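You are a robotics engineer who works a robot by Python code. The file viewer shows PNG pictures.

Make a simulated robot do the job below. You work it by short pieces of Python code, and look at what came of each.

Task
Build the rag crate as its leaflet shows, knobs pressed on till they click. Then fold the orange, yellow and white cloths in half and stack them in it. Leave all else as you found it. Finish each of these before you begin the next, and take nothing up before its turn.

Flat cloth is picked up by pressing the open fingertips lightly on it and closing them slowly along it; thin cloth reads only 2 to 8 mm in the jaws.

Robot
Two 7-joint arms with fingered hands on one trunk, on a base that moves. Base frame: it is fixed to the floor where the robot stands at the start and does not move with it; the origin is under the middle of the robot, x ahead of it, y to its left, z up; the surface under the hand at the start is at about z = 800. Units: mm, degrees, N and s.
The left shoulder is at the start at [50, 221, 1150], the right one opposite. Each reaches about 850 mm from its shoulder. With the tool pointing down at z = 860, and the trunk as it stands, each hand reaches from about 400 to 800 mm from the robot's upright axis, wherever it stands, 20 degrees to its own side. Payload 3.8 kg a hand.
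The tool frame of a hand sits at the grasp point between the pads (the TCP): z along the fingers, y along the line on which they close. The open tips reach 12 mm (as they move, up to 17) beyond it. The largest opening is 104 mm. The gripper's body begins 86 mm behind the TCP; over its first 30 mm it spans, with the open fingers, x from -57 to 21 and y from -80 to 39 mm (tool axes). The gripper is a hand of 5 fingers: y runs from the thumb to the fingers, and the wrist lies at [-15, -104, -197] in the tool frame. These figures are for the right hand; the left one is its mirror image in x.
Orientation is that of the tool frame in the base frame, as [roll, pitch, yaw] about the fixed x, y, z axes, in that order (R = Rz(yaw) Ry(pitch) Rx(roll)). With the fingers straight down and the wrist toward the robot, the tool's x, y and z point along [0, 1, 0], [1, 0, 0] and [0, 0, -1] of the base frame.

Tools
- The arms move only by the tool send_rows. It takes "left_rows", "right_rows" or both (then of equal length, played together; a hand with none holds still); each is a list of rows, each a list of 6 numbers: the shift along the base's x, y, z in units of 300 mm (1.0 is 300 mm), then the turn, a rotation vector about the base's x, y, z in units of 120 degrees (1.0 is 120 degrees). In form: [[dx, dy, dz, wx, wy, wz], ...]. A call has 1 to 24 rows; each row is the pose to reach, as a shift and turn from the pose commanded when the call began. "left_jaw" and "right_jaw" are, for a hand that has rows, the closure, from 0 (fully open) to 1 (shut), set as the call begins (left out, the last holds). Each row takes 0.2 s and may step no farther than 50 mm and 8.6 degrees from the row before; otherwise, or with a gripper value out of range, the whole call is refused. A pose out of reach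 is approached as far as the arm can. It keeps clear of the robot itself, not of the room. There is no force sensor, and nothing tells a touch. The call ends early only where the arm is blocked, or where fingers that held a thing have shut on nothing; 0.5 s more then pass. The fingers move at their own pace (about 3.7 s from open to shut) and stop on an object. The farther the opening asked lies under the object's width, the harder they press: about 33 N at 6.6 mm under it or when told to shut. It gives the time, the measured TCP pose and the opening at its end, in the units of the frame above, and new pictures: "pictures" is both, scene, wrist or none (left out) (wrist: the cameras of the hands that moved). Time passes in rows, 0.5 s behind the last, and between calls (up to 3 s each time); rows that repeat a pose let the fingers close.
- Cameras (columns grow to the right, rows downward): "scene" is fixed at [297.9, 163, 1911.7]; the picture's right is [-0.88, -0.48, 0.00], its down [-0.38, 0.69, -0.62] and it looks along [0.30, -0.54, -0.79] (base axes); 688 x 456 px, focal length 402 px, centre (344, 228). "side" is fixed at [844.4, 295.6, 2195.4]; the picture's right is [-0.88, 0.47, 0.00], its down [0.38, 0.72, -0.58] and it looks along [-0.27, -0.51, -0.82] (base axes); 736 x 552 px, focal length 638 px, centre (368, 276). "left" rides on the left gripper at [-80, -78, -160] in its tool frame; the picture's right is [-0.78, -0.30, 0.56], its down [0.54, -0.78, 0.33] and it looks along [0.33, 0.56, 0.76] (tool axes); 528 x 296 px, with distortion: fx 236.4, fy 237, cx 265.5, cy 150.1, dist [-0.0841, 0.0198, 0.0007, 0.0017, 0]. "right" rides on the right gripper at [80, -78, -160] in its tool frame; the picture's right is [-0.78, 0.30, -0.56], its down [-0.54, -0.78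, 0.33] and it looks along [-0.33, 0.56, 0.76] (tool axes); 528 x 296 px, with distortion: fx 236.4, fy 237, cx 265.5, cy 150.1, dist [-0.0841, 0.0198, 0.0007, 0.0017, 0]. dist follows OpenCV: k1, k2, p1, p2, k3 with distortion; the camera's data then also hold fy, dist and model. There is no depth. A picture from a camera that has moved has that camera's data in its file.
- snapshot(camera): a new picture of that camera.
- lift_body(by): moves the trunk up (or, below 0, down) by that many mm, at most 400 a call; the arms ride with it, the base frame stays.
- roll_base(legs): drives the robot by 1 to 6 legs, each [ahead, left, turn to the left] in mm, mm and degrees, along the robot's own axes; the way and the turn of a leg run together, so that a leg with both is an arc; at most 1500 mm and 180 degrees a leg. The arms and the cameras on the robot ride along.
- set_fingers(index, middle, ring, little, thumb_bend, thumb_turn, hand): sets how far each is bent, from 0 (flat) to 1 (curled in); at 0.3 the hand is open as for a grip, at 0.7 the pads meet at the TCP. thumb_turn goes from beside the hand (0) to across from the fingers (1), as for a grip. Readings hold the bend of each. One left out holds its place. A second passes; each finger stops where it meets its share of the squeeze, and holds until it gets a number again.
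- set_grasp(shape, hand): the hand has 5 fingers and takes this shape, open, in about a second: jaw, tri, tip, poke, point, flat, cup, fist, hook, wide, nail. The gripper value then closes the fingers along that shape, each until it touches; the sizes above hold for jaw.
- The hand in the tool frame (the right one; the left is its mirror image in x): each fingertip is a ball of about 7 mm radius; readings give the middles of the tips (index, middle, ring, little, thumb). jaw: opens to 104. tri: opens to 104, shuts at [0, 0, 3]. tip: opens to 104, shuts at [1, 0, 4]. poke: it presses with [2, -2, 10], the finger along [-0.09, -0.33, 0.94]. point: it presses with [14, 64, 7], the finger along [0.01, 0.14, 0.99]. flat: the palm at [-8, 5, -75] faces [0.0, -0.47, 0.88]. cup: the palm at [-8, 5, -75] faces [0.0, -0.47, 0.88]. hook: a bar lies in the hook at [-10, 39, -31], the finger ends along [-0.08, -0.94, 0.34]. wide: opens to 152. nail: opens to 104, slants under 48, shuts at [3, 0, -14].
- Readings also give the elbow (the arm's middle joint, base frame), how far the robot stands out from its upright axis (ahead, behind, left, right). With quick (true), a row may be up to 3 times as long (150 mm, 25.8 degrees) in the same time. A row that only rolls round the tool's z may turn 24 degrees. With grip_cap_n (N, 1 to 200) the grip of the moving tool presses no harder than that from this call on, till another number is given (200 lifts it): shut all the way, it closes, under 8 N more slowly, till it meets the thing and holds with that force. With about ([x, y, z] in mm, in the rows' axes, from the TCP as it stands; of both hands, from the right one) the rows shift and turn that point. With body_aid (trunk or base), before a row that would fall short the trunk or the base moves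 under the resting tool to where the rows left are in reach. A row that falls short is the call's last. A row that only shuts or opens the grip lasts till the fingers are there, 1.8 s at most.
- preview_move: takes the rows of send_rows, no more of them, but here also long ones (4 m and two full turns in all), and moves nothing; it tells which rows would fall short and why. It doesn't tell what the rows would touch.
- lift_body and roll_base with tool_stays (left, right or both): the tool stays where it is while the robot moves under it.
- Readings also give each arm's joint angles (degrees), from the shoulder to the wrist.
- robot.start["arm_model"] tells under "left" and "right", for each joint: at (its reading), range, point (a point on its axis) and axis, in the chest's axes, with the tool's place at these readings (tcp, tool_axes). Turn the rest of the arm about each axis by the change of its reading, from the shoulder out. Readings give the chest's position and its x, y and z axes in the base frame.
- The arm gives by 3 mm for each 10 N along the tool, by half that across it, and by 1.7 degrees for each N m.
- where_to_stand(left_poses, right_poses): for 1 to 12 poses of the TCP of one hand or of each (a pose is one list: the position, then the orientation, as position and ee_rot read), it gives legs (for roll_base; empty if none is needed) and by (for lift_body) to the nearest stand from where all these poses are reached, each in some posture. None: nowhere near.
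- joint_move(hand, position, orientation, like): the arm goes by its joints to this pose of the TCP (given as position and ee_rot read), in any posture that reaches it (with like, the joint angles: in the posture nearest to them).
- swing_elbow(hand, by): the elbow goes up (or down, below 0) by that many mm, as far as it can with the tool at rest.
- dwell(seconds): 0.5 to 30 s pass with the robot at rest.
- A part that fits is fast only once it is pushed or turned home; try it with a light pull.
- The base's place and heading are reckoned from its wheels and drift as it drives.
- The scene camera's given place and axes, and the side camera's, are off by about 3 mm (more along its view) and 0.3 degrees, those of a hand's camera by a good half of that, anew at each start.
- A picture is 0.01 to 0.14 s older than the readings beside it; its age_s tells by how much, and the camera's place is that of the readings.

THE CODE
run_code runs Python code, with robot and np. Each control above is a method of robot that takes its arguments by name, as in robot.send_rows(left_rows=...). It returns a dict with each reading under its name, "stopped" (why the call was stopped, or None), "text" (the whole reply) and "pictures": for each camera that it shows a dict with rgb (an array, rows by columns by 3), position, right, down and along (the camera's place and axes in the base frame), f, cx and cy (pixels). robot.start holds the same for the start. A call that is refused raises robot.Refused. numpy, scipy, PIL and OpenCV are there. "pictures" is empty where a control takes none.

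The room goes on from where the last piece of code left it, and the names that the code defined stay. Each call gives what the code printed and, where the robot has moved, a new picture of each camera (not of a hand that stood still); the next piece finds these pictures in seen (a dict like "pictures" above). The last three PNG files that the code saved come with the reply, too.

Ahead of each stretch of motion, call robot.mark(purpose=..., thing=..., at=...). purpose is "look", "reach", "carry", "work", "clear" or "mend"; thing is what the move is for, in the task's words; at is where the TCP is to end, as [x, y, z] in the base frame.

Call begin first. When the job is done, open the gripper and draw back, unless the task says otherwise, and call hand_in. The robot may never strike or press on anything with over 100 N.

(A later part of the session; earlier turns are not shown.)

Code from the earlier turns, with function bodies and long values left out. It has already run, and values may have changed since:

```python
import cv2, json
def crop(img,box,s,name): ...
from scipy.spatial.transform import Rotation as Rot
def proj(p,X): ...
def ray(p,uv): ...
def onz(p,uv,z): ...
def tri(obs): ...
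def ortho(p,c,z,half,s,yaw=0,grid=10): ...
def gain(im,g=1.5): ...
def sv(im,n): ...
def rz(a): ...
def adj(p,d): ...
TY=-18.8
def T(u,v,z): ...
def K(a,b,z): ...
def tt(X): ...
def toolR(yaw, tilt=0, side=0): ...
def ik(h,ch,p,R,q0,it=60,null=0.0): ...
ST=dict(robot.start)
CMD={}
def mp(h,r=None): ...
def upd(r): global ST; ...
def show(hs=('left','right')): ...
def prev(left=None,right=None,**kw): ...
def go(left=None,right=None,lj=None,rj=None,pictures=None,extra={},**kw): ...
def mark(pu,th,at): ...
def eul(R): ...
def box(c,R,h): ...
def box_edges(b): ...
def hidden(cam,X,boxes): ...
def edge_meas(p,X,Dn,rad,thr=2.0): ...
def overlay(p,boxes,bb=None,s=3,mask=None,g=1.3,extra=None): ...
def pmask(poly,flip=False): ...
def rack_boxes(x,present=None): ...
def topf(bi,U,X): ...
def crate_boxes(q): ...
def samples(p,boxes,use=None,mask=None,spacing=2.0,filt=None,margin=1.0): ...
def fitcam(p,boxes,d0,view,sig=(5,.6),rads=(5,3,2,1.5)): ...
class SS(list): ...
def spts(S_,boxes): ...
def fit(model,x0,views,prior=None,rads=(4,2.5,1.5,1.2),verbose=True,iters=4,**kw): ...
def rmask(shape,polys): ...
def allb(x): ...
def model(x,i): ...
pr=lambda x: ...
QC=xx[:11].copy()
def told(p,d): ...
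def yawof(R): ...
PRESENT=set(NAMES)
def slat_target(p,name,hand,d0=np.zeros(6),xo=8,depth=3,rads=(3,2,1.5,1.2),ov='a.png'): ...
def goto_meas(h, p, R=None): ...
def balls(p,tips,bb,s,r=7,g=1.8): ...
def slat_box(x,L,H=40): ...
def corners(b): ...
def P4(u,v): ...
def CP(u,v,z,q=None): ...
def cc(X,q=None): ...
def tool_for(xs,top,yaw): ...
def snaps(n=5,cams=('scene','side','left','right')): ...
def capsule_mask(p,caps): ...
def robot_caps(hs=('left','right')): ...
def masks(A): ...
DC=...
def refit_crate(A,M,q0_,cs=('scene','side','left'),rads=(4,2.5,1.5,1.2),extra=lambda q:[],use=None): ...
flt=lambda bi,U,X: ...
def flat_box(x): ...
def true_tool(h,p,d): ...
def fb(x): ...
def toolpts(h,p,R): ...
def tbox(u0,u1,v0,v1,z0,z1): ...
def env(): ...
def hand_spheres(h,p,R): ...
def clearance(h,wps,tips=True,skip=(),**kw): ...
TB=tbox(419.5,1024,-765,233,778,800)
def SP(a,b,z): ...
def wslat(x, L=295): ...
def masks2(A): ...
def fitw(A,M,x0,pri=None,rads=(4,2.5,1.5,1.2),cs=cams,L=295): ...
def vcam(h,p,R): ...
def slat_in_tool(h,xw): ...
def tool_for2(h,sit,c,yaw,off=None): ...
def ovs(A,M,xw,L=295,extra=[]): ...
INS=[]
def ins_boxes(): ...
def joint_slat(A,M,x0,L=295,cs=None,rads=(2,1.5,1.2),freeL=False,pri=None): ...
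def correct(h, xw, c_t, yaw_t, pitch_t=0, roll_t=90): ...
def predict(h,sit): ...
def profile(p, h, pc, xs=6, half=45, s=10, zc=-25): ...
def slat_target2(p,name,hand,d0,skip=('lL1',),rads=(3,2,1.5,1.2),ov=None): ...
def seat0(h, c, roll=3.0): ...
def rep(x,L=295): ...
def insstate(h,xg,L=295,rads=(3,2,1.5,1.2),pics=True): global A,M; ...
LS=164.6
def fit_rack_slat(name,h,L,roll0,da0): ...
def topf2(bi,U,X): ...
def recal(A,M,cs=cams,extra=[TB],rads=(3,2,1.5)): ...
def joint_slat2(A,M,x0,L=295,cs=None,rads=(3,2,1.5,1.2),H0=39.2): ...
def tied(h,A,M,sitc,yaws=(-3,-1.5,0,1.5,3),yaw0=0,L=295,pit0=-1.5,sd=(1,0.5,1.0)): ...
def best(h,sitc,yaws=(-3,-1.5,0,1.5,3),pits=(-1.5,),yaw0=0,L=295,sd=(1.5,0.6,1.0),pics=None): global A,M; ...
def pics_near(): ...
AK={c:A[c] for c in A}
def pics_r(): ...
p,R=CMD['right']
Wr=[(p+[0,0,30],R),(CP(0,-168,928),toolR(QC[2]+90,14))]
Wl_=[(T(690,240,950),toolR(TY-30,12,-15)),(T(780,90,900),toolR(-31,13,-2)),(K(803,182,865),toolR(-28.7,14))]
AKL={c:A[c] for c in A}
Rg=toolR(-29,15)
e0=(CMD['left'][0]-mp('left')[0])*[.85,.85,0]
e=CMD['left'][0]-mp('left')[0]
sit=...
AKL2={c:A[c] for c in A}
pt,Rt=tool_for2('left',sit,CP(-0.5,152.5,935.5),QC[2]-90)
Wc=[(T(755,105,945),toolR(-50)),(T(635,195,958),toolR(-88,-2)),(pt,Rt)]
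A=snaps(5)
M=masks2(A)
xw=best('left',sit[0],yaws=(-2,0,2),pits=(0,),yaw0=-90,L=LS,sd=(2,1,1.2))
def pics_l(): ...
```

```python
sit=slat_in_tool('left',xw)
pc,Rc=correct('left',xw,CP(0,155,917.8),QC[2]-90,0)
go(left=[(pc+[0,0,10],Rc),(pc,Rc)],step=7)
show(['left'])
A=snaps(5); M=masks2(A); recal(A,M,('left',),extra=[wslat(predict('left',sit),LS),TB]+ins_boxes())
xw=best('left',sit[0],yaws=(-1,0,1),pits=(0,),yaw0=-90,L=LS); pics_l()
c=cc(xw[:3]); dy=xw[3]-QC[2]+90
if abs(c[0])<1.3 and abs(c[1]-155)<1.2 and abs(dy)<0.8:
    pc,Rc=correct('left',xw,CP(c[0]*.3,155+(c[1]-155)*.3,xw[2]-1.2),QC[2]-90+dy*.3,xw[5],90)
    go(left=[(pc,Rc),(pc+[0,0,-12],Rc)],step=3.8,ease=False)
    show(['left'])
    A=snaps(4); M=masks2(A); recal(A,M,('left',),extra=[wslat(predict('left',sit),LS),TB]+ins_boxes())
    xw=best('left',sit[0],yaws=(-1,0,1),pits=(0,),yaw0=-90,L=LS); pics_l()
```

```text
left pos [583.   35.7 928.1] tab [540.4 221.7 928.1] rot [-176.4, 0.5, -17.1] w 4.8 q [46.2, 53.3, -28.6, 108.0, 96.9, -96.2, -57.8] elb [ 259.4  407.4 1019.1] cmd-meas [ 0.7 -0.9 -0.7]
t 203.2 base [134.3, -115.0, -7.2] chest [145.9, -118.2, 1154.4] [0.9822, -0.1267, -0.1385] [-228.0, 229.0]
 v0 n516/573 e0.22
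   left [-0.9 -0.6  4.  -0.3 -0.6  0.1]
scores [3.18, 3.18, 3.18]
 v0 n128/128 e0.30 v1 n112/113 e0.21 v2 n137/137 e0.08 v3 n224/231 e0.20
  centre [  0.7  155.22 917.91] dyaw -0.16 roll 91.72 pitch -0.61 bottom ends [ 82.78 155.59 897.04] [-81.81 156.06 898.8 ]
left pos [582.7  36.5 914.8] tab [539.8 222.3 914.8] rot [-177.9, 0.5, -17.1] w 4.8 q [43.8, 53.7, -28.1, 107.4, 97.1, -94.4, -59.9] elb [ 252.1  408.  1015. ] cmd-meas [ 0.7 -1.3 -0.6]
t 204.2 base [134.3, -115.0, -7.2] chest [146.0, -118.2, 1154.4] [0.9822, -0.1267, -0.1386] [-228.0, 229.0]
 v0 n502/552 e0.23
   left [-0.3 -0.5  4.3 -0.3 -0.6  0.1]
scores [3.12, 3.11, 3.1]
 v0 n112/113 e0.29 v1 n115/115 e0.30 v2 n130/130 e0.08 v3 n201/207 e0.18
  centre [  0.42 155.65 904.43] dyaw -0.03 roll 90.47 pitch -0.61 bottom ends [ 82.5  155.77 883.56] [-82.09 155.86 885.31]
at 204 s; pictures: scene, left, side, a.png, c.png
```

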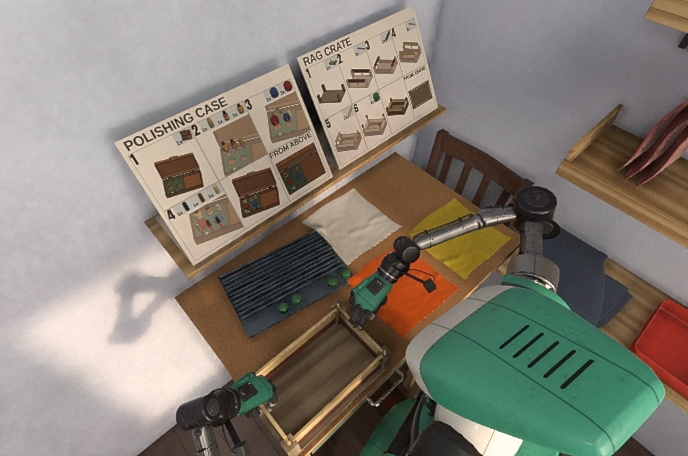

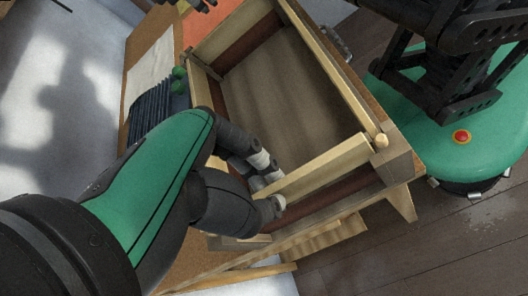

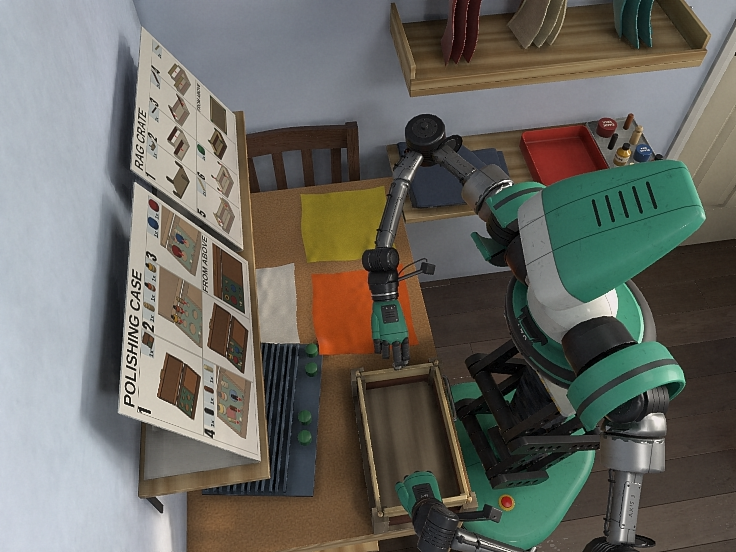

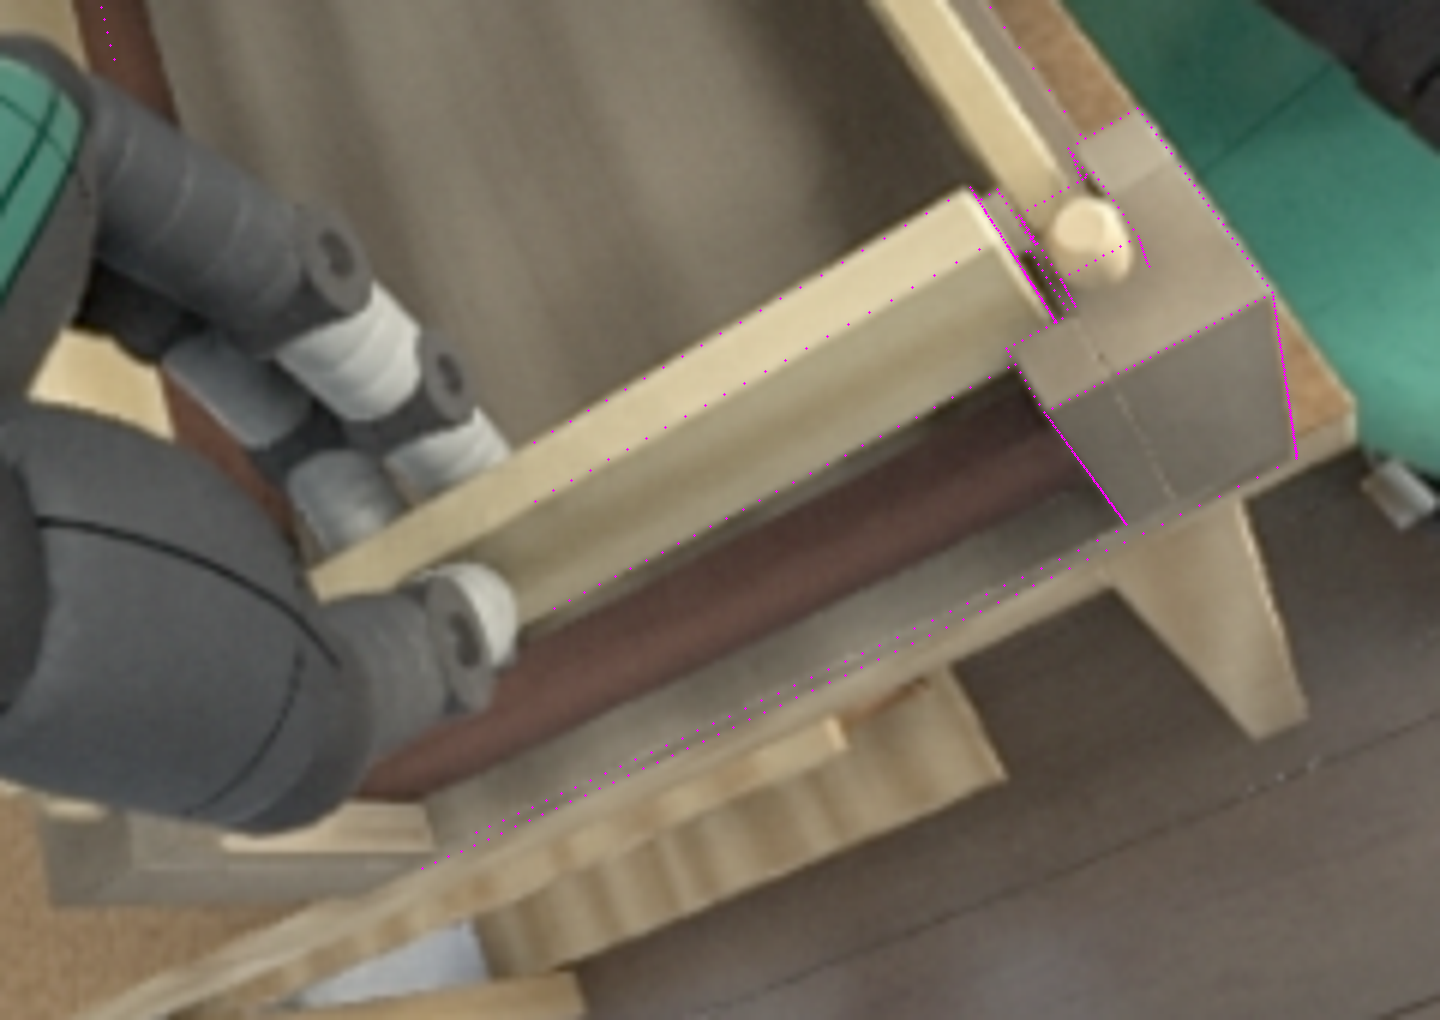

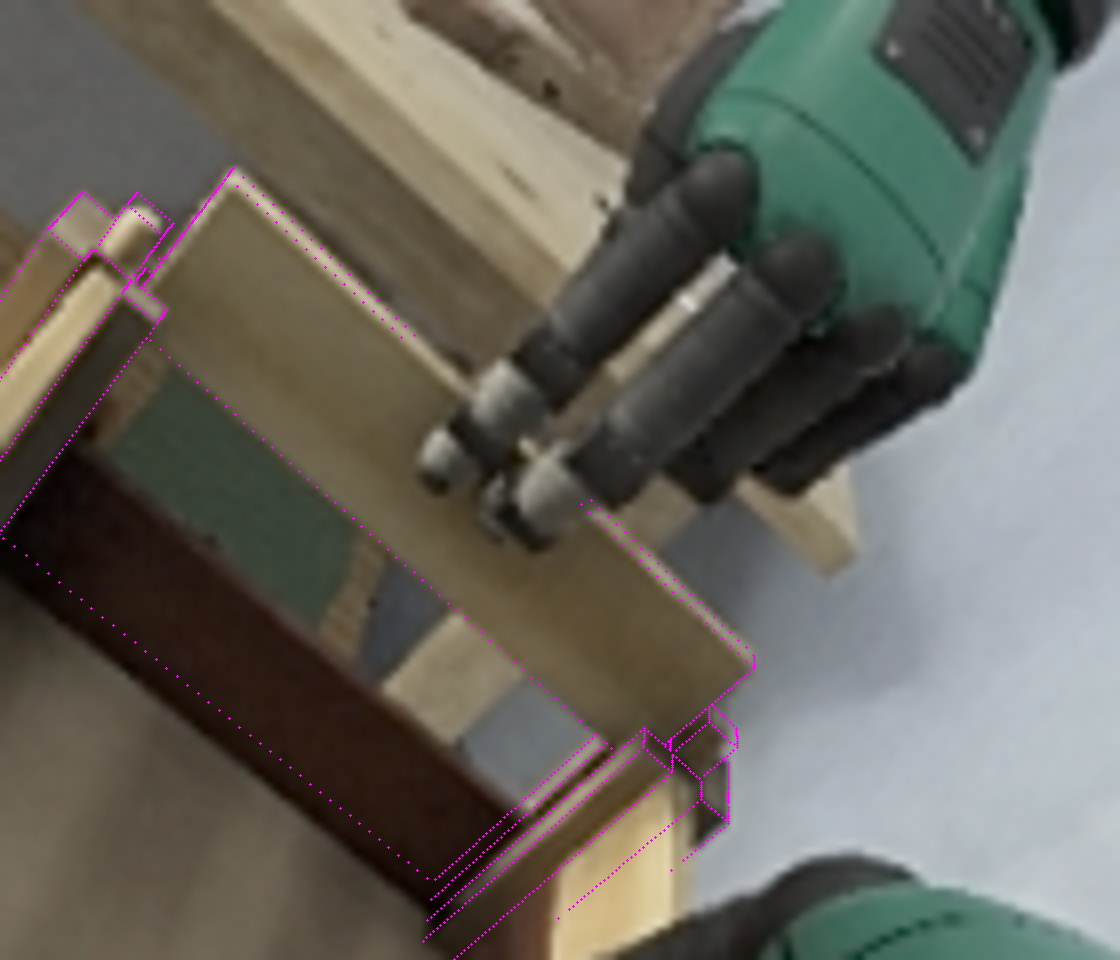

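```python
p,R=CMD['left']; dl=rz(QC[2])@np.array([-0.3,-0.4,0])
go(left=[(p+dl+[0,0,-(xw[2]-872+1.3)],R)],step=9)
show(['left']); A=snaps(8); M=masks2(A); INS.append((0,155,872,90,LS))
recal(A,M,('right','left'),extra=[TB]+ins_boxes())
sv(overlay(adj(A['left'],DC['left']),crate_boxes(QC)+ins_boxes(),(160,0,460,280),4,M['left'],g=1.4),'a.png')
sv(overlay(A['scene'],[],(295,0,450,175),8,g=1.1),'b.png')
sv(overlay(AK['right'],[],(0,110,310,296),5,g=1.8),'c.png')
```

```text
left pos [582.   36.2 882.5] tab [539.3 221.8 882.5] rot [-177.9, 0.4, -17.1] w 5.0 q [40.3, 53.6, -29.1, 106.5, 94.9, -91.3, -62.9] elb [ 244.2  405.3 1007. ] cmd-meas [ 1.  -1.2 -2.1]
t 205.7 base [134.3, -115.0, -7.2] chest [145.5, -118.4, 1154.4] [0.9823, -0.1267, -0.1381] [-228.0, 229.0]
 v0 n642/712 e0.14
   right [-1.8  4.7 -1.4 -0.6 -0.1  0.6]
 v0 n467/514 e0.24
   left [ 0.5 -0.6  4.3 -0.3 -0.4  0.1]
at 206 s; pictures: scene, left, side, a.png, b.png, c.png
```

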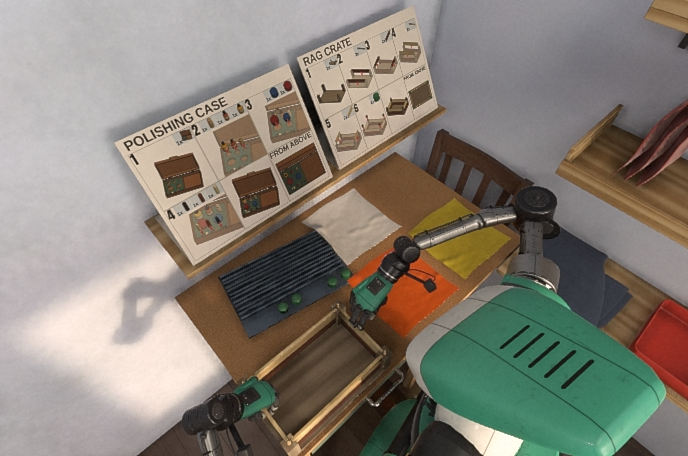

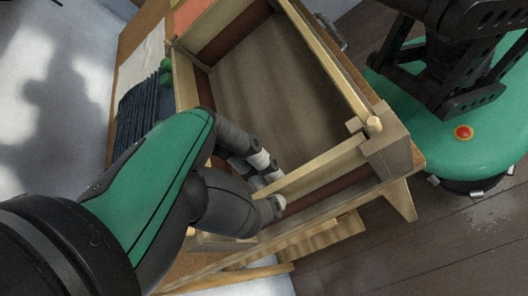

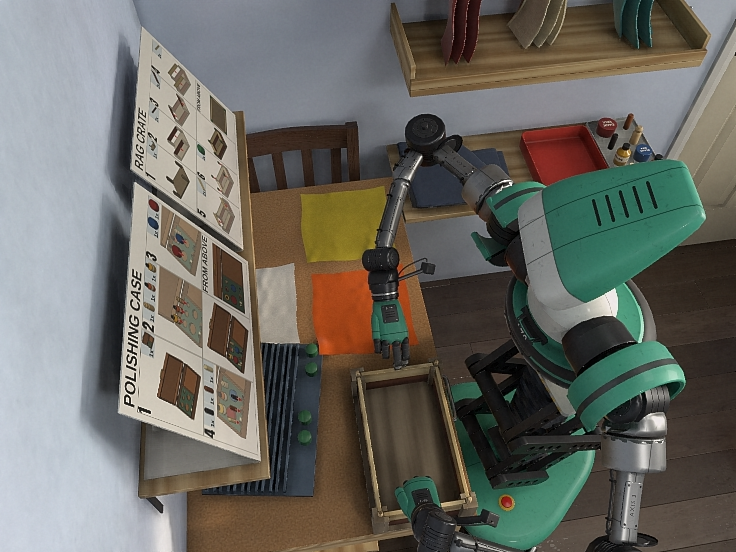

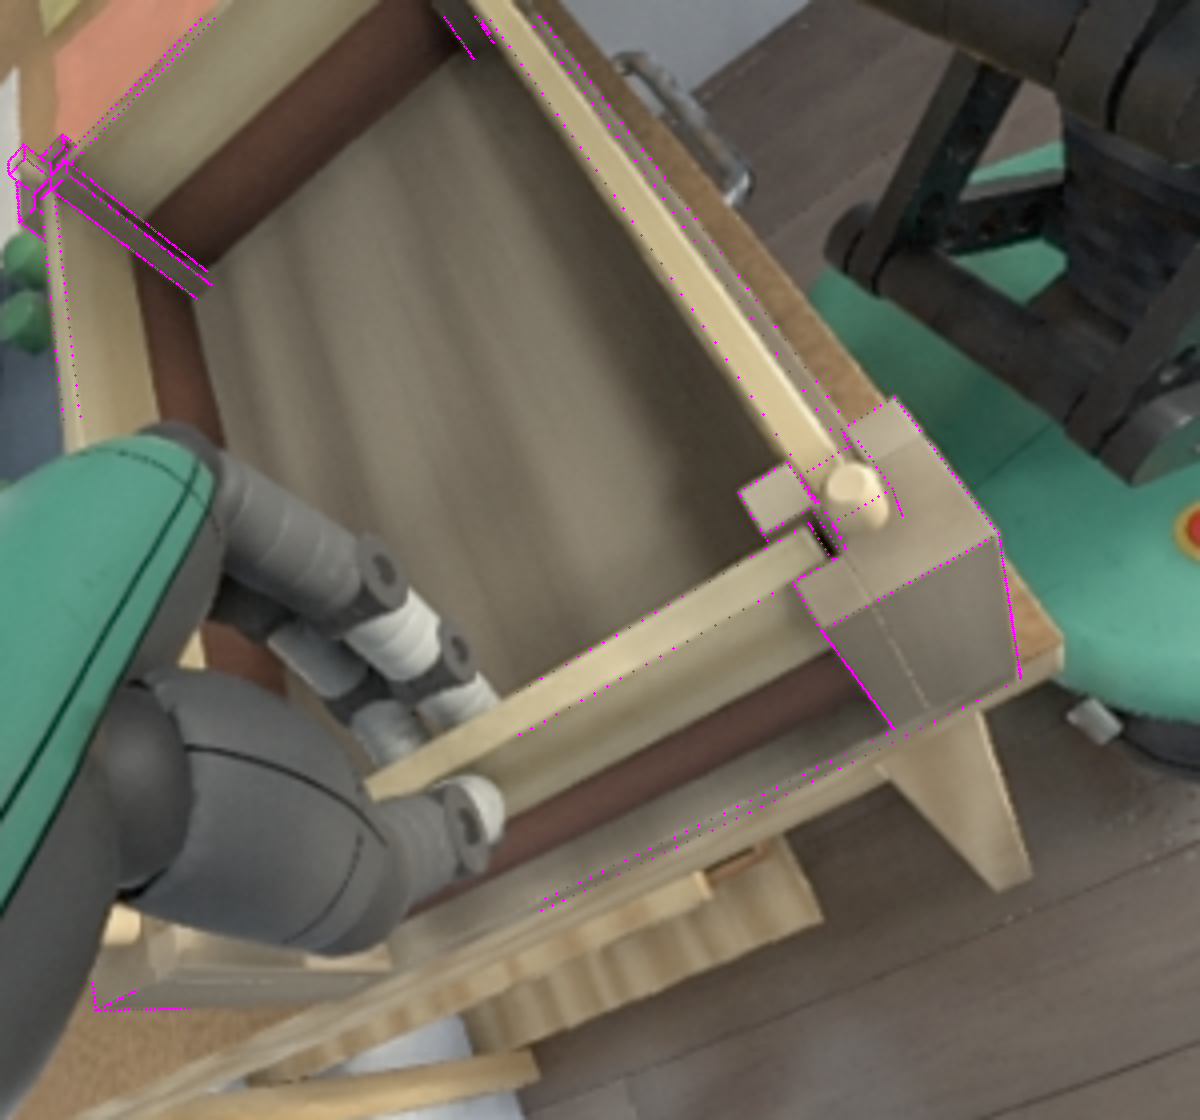

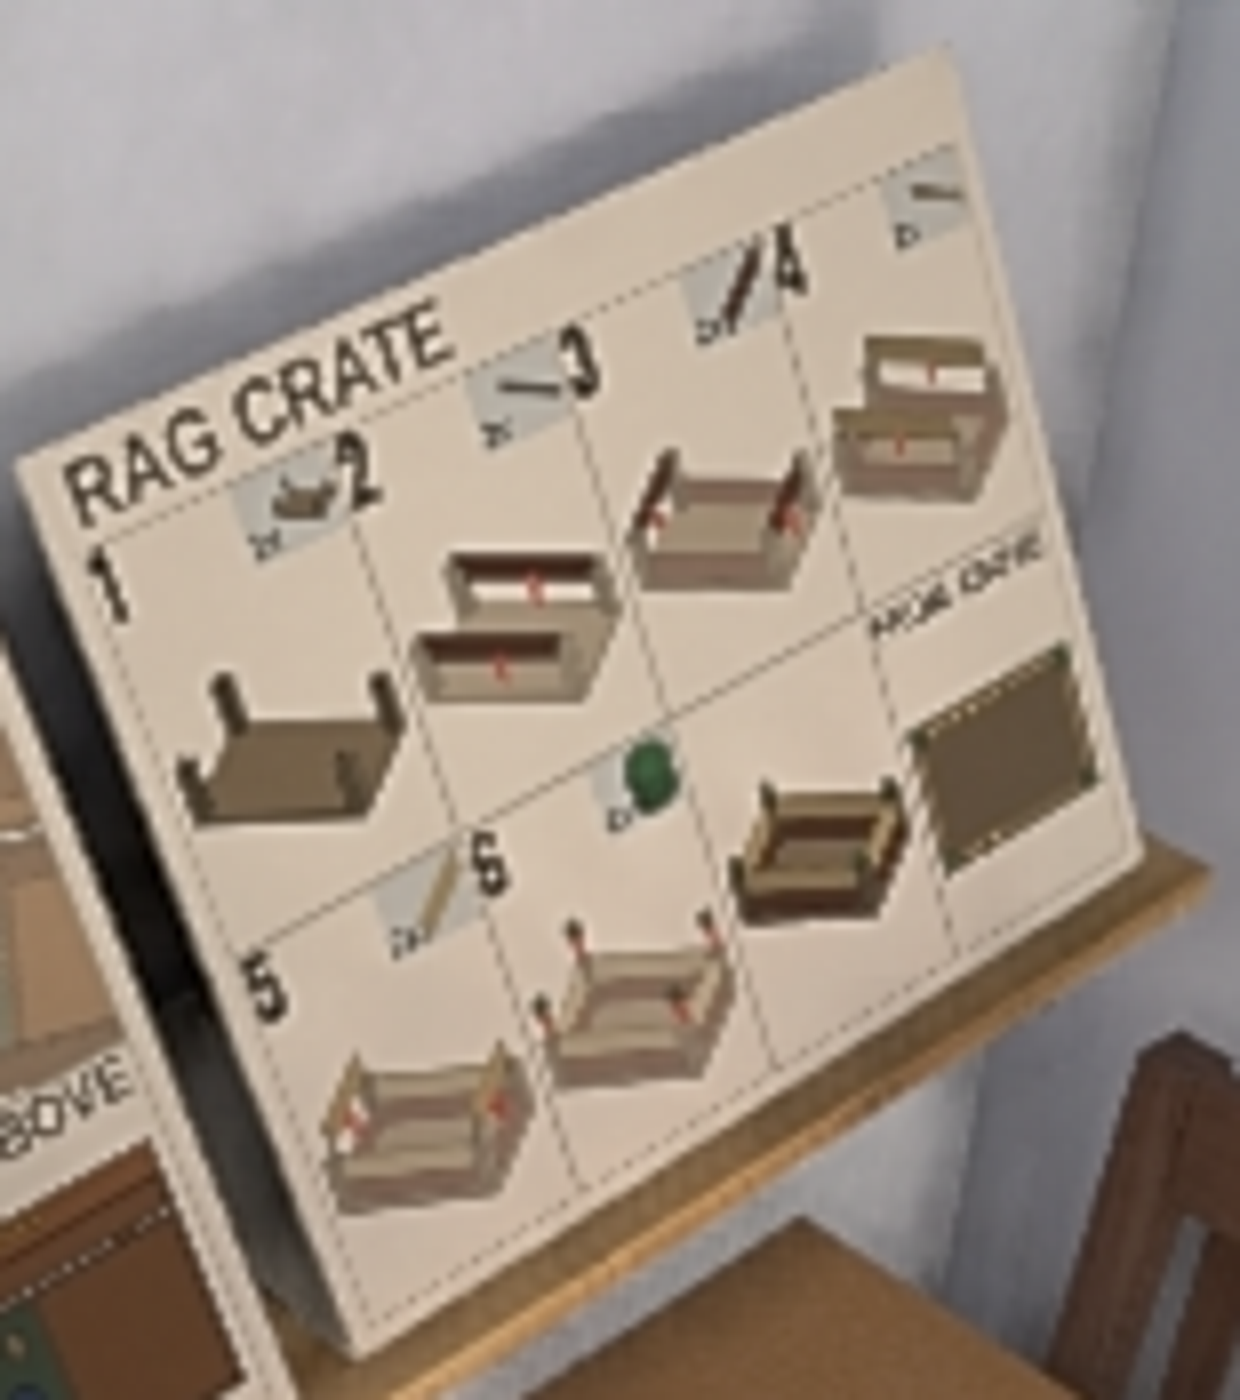

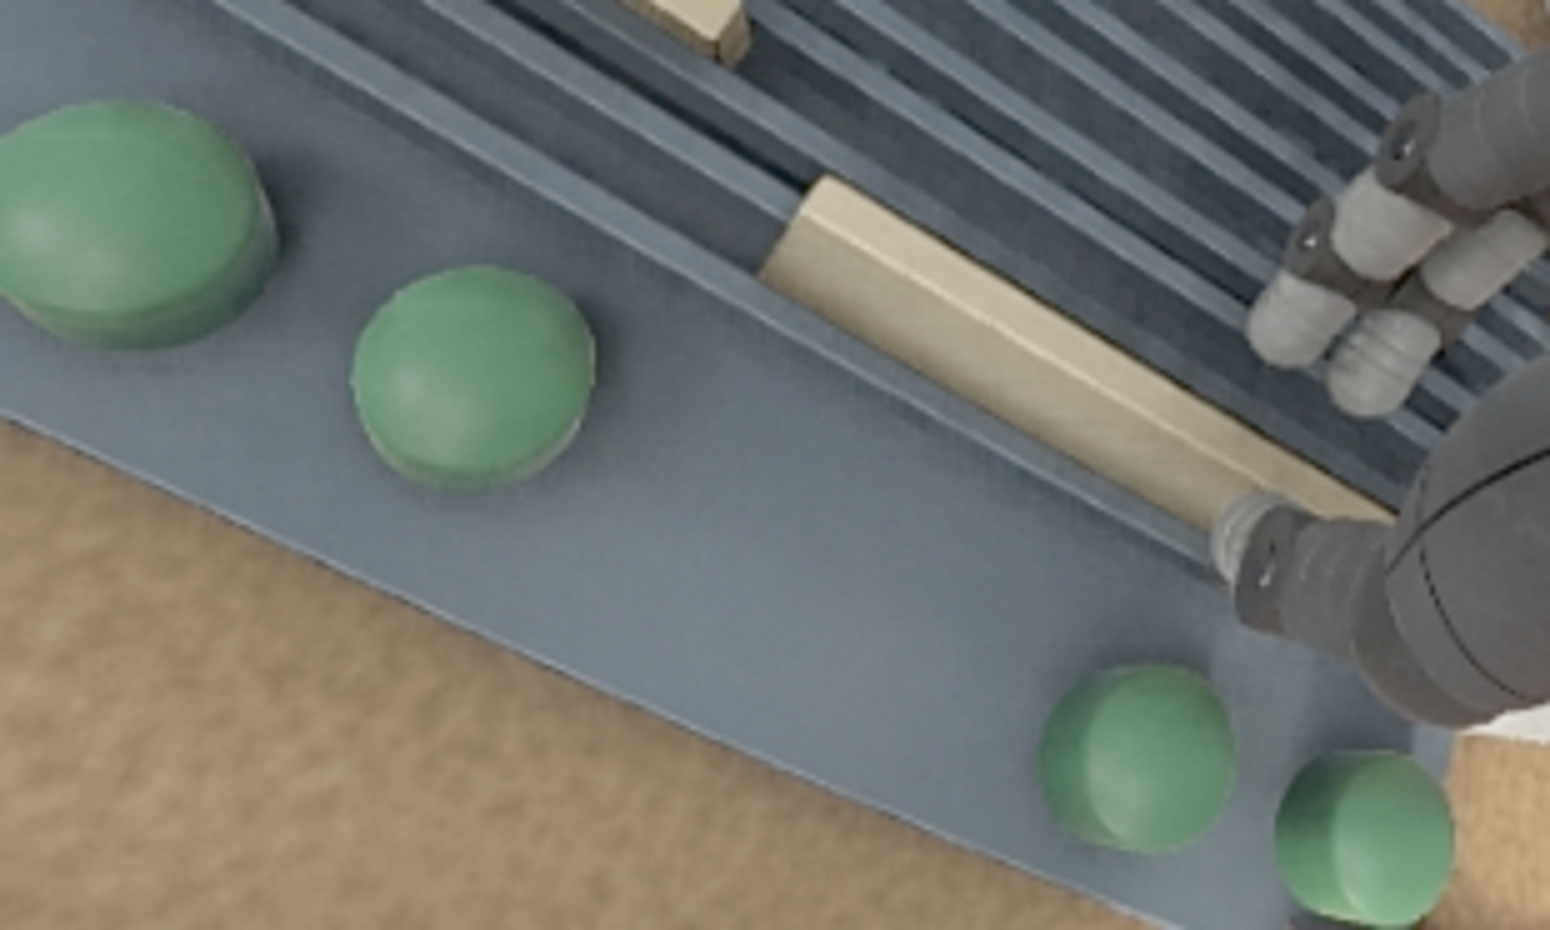

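```python
import inspect,time
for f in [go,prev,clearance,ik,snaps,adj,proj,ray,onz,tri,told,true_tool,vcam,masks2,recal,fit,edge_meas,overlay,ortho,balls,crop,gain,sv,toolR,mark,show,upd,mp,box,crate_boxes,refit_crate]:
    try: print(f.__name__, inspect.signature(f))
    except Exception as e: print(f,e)
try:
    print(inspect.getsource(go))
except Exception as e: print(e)
show(['left','right'])
print(ST.keys())
```

```text
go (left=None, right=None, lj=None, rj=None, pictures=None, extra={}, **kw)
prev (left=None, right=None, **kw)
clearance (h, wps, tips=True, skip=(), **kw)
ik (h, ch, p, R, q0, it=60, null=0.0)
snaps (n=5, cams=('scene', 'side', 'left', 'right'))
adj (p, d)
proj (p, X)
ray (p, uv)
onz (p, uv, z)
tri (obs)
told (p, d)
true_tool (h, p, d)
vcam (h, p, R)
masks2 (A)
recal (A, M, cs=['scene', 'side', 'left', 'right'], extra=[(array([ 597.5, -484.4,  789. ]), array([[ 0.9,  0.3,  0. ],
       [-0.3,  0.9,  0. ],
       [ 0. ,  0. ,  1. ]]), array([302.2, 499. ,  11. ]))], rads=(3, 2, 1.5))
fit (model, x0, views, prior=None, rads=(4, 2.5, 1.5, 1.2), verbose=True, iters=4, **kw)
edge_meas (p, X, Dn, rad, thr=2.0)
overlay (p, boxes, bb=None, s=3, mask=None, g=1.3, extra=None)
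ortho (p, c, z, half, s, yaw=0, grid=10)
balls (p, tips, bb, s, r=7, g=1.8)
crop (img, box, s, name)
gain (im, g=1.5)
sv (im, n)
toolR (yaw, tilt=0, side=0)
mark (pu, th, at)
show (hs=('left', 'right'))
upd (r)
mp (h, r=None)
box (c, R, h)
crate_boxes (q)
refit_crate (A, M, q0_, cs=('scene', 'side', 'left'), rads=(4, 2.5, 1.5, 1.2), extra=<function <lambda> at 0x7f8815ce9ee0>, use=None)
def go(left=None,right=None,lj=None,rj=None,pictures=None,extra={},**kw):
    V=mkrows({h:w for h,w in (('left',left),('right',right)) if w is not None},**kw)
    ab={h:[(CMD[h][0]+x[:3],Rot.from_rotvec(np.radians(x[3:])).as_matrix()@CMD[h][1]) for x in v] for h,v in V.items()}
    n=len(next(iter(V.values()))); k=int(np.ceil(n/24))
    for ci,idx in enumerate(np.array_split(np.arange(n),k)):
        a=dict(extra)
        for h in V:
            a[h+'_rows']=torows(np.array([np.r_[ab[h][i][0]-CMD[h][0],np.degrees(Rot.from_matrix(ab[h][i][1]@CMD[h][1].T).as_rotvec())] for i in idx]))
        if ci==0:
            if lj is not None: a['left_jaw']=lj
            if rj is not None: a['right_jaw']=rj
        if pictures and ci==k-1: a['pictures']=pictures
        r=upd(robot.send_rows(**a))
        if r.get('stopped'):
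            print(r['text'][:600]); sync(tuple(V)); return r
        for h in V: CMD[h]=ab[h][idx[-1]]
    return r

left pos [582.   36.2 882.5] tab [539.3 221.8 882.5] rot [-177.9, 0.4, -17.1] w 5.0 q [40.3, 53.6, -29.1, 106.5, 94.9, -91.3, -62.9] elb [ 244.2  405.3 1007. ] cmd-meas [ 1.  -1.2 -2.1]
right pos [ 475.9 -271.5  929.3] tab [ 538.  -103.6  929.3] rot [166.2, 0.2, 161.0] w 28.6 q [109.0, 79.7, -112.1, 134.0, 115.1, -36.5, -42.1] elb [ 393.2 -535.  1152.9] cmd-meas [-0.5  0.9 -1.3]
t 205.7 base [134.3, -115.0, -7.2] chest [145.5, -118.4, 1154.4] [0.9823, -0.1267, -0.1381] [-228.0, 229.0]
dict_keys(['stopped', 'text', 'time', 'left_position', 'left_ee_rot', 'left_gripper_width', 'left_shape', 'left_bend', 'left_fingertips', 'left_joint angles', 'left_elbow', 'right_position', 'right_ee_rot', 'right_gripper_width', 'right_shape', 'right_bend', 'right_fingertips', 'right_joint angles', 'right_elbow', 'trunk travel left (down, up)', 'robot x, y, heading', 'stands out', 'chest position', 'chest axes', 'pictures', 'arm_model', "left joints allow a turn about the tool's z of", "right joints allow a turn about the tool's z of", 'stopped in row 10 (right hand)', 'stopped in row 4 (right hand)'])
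at 206 s; pictures: none, as the robot has not moved
```

```python
A=snaps(5)
sv(gain(A['side']['rgb'],1.2),'a.png')
sv(gain(A['scene']['rgb'],1.2),'b.png')
```

```text
at 206 s; pictures: a.png, b.png
```

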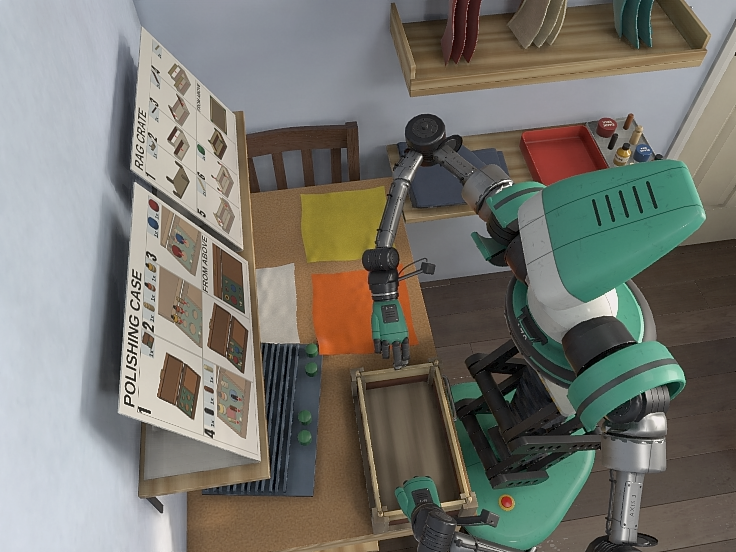

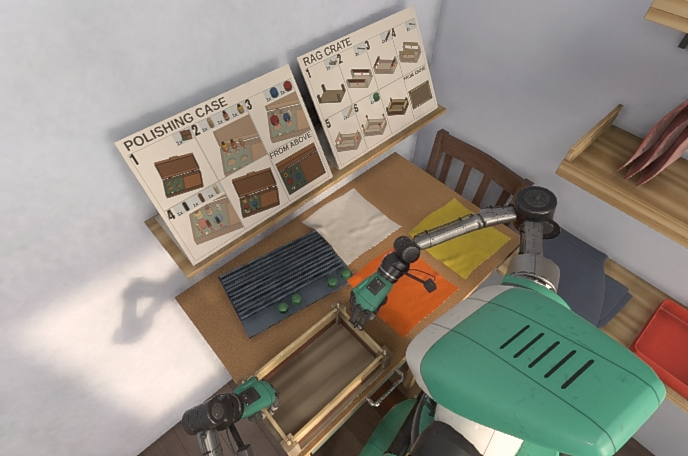

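```python
pk=adj(AK['right'],np.array([0.5,1.2,-1.2,-.3,-.2,.4]))
print(pk['position'],pk['along'])
KN0={1:K(748,145,816),2:K(752,98,816),3:K(746,-24,816),4:K(749,-75,816)}
for k,v in KN0.items(): print(k,v,proj(pk,v[None]),np.linalg.norm(v-pk['position']))
sv(overlay(pk,[],None,2.5,g=1.6),'a.png')
pl=adj(AKL['left'],np.array([-2.2,-1.7,4.3,-.35,-.5,.15])); pl2=adj(AKL2['left'],np.array([-2.2,-1.7,4.3,-.35,-.5,.15]))
for k,v in KN0.items(): print(k,proj(pl,v[None]),np.linalg.norm(v-pl['position']),proj(pl2,v[None]),np.linalg.norm(v-pl2['position']))
sv(overlay(pl,[],None,2.5,g=1.6),'b.png')
sv(overlay(A['right'],[],None,2.5,g=1.6),'c.png')
```

```text
[ 659.3 -285.9 1024.4] [ 0.3 -0.6 -0.8]
1 [ 724.5 -235.8  816. ] [[ 24.  158.8]] 224.03464002611312
2 [ 705.2 -278.9  816. ] [[ 92.8 188. ]] 213.516282213907
3 [ 640.8 -382.7  816. ] [[224.7 261.5]] 230.50801228973498
4 [ 618.7 -428.7  816. ] [[269.8 278. ]] 255.87841628815082
1 [[362.7 257.7]] 205.31304259662303 [[364.5 243.7]] 241.8056556292368
2 [[420.4 226.2]] 201.62373961089136 [[412.  216.4]] 238.31886260149787
3 [[663.8 137.6]] 235.19429832853166 [[585.4 145.2]] 267.64488200082525
4 [[987.3  45.9]] 266.3550492787921 [[710.2  94.7]] 295.1708924900518
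at 206 s; pictures: a.png, b.png, c.png
```

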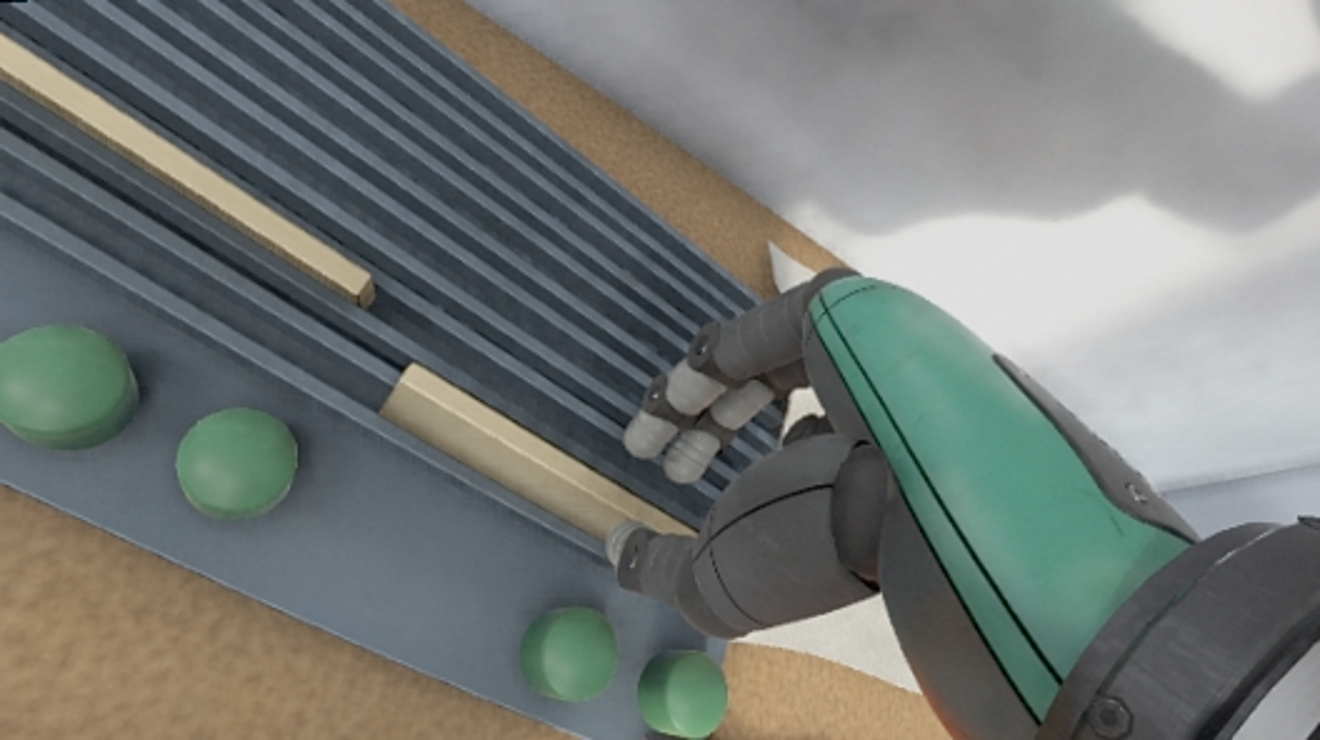

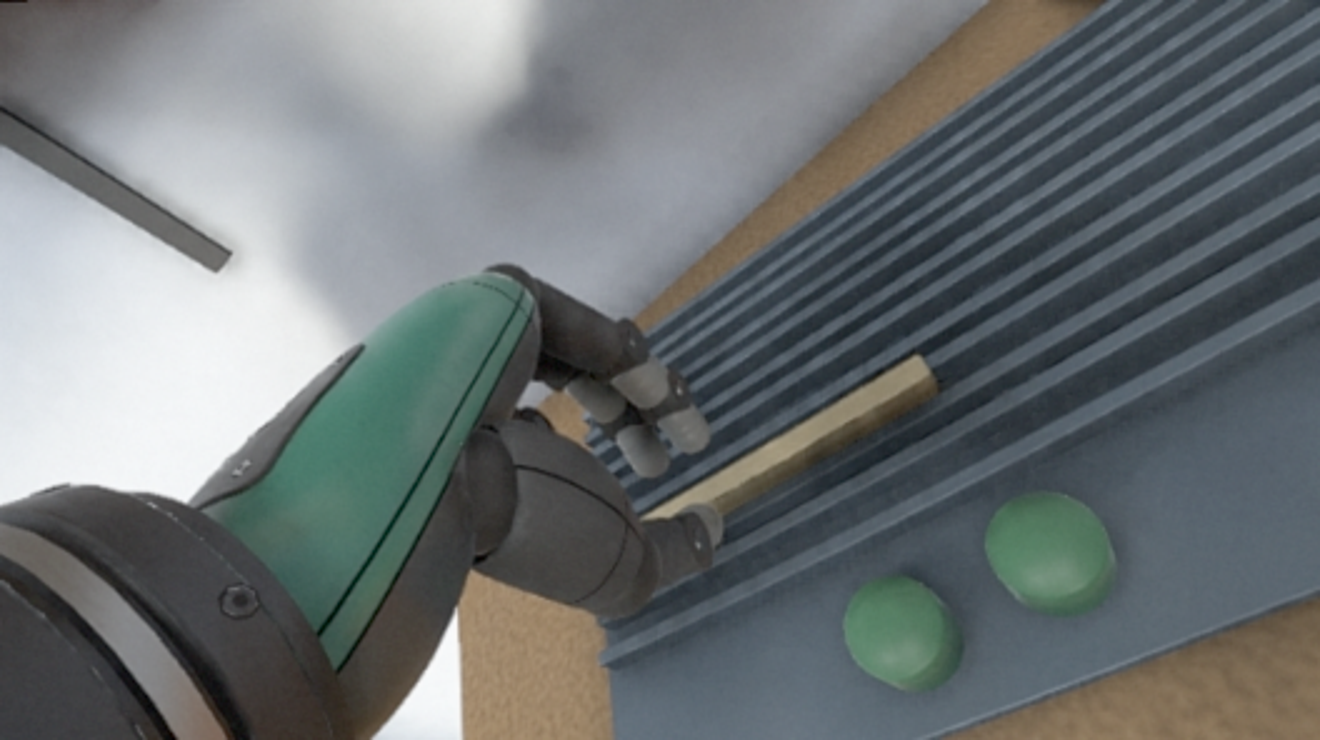

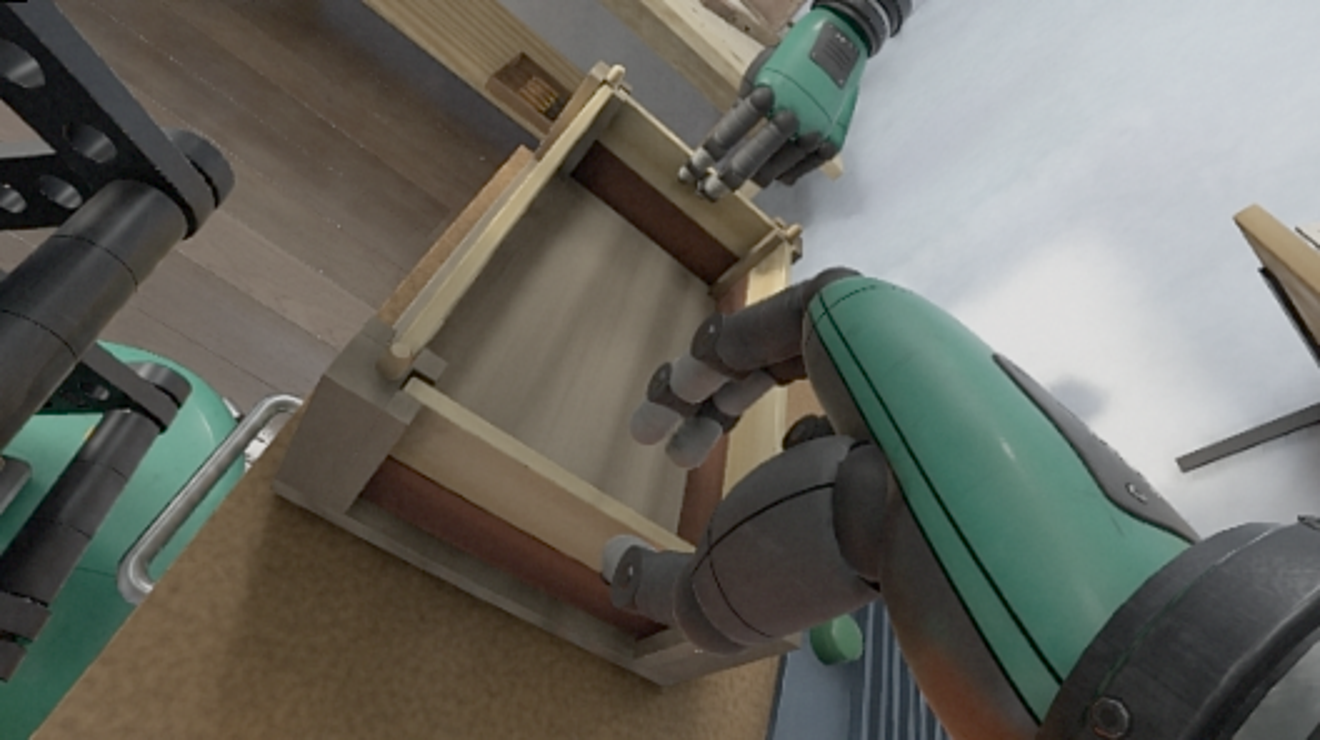

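```python
from scipy.spatial import ConvexHull
from scipy.optimize import least_squares
from scipy.ndimage import map_coordinates, gaussian_filter
def knob_pts(c,R,r,hc,hd,n=48):
    th=np.linspace(0,2*np.pi,n,endpoint=False); cs=np.c_[np.cos(th),np.sin(th)]
    L=[np.c_[r*cs,np.zeros(n)]]
    for ph in np.linspace(0,np.pi/2,9): L.append(np.c_[r*np.cos(ph)*cs,np.full(n,hc+hd*np.sin(ph))])
    return c+np.vstack(L)@R.T
def hull_sd(P2,Q):
    Hh=ConvexHull(P2); return (Q@Hh.equations[:,:2].T+Hh.equations[:,2]).max(1)
def hull_samples(P2,n=60):
    Hh=ConvexHull(P2); V=P2[Hh.vertices]; V=np.vstack([V,V[:1]]); d=np.r_[0,np.cumsum(np.linalg.norm(np.diff(V,axis=0),axis=1))]
    t=np.linspace(0,d[-1],n,endpoint=False); S=np.c_[np.interp(t,d,V[:,0]),np.interp(t,d,V[:,1])]
    Tn=np.roll(S,-1,0)-np.roll(S,1,0); Tn/=np.linalg.norm(Tn,axis=1)[:,None]; N=np.c_[Tn[:,1],-Tn[:,0]]
    if ((S-S.mean(0))*N).sum()<0: N=-N
    return S,N
def greenmap(rgb):
    f=rgb.astype(float)+4; return gaussian_filter((f[...,1]-(f[...,0]+f[...,2])/2)/f.mean(2),0.5)
def green_edges(p,P3,rad,n=60,thr=0.12,mask=None):
    G=greenmap(p['rgb']); S,N=hull_samples(proj(p,P3),n); t=np.arange(-rad-2,rad+2.01,.25); out=[]
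    Hh,W=G.shape
    for s,nn in zip(S,N):
        pts=s+np.outer(t,nn)-0.5
        if pts[:,0].min()<0 or pts[:,1].min()<0 or pts[:,0].max()>W-1 or pts[:,1].max()>Hh-1: continue
        if mask is not None and mask[pts[:,1].round().astype(int),pts[:,0].round().astype(int)].any(): continue
        g=map_coordinates(G,[pts[:,1],pts[:,0]],order=1); d=g[:-8]-g[8:]; i=np.argmax(d)
        if d[i]<thr or i==0 or i==len(d)-1: continue
        hi,lo=g[max(i-2,0)],g[min(i+10,len(g)-1)]; m=(hi+lo)/2; seg=g[i:i+9]; j=np.where((seg[:-1]>=m)&(seg[1:]<m))[0]
        if len(j)==0: continue
        j=j[0]; tt_=t[i+j]+.25*(seg[j]-m)/(seg[j]-seg[j+1]); out.append(s+tt_*nn)
    return np.array(out).reshape(-1,2)
def ring(p,P3,bb,s,E=None,g=1.6):
    im=overlay(p,[],bb,s,g=g); S,_=hull_samples(proj(p,P3),80)
    for u,v in (S-np.array(bb[:2]).astype(int))*s: cv2.circle(im,(int(u),int(v)),1,(255,0,255),-1)
    if E is not None:
        for u,v in (E-np.array(bb[:2]).astype(int))*s: cv2.circle(im,(int(u),int(v)),1,(255,255,0),-1)
    return im
A=snaps(5); M=masks2(A)
ps=adj(A['side'],DC['side']); pc=adj(A['scene'],DC['scene'])
views=[(pk,[1,2,3,4]),(pl,[1,2]),(pl2,[1,2]),(ps,[1,2,3,4]),(pc,[1,2,3,4])]
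x=np.r_[np.array([KN0[k][:2] for k in(1,2,3,4)]).ravel(),15,17,7,np.zeros(3*len(views))]
def kp(x,k,vi): return knob_pts(np.r_[x[2*k-2:2*k],804]+x[11+3*vi:14+3*vi],np.eye(3),*x[8:11])
for rad in(6,3,2):
    E=[(vi,k,green_edges(p,kp(x,k,vi),rad if vi<3 else rad/2)) for vi,(p,ks) in enumerate(views) for k in ks]
    f=lambda x:np.concatenate([hull_sd(proj(views[vi][0],kp(x,k,vi)),e)*(1 if vi<3 else .5) for vi,k,e in E if len(e)]+[x[11:]/1.0])
    r_=least_squares(f,x,loss='soft_l1',f_scale=.4); x=r_.x; print(np.round(x,1),np.median(abs(r_.fun)),[len(e) for _,_,e in E])
ims=[]
for vi,k,e in E[:8]:
    p=views[vi][0]; c=proj(p,kp(x,k,vi)).mean(0); ims.append(ring(p,kp(x,k,vi),(c[0]//1-36,c[1]//1-36,c[0]//1+36,c[1]//1+36),4,e))
sv(np.vstack([np.hstack(ims[:4]),np.hstack(ims[4:])]),'a.png')
for k in(1,2,3,4): print(k,rz(29)@np.r_[x[2*k-2:2*k],804],tt(np.r_[x[2*k-2:2*k],804]))
```

```text
[ 726.5 -237.8  706.6 -281.4  640.4 -386.2  618.1 -433.4   14.7   19.     1.3    0.2    1.1    2.8    0.1    0.2    3.5   -0.4    0.3    2.8   -2.2   -2.5
    0.1    1.8   -1.7    0.3] 0.18596368642275252 [43, 60, 60, 44, 60, 60, 60, 60, 60, 60, 60, 60, 60, 60, 60, 60]
[ 726.6 -237.8  706.6 -281.4  640.4 -386.1  618.2 -433.3   14.7   19.1  -34.9    0.1    1.1    2.7    0.2    0.2    3.3   -0.4    0.2    2.7   -2.    -2.2
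    0.1    1.6   -1.5    0.3] 0.18103187755524175 [42, 60, 60, 46, 60, 59, 60, 60, 60, 60, 60, 60, 60, 60, 60, 60]
[ 726.6 -237.8  706.6 -281.4  640.4 -386.1  618.1 -433.3   14.7   19.1  -35.     0.2    1.1    2.7    0.2    0.2    3.4   -0.5    0.2    2.8   -2.    -2.2
    0.1    1.6   -1.5    0.3] 0.18666203264967862 [43, 60, 60, 47, 60, 60, 58, 60, 60, 60, 60, 60, 60, 60, 60, 60]
1 [750.8 144.2 804. ] [764.5   9.  804. ]
2 [754.4  96.4 804. ] [759.5 -38.7 804. ]
3 [747.3 -27.2 804. ] [ 730.6 -159.1  804. ]
4 [750.7 -79.3 804. ] [ 724.8 -211.   804. ]
at 206 s; pictures: a.png
```

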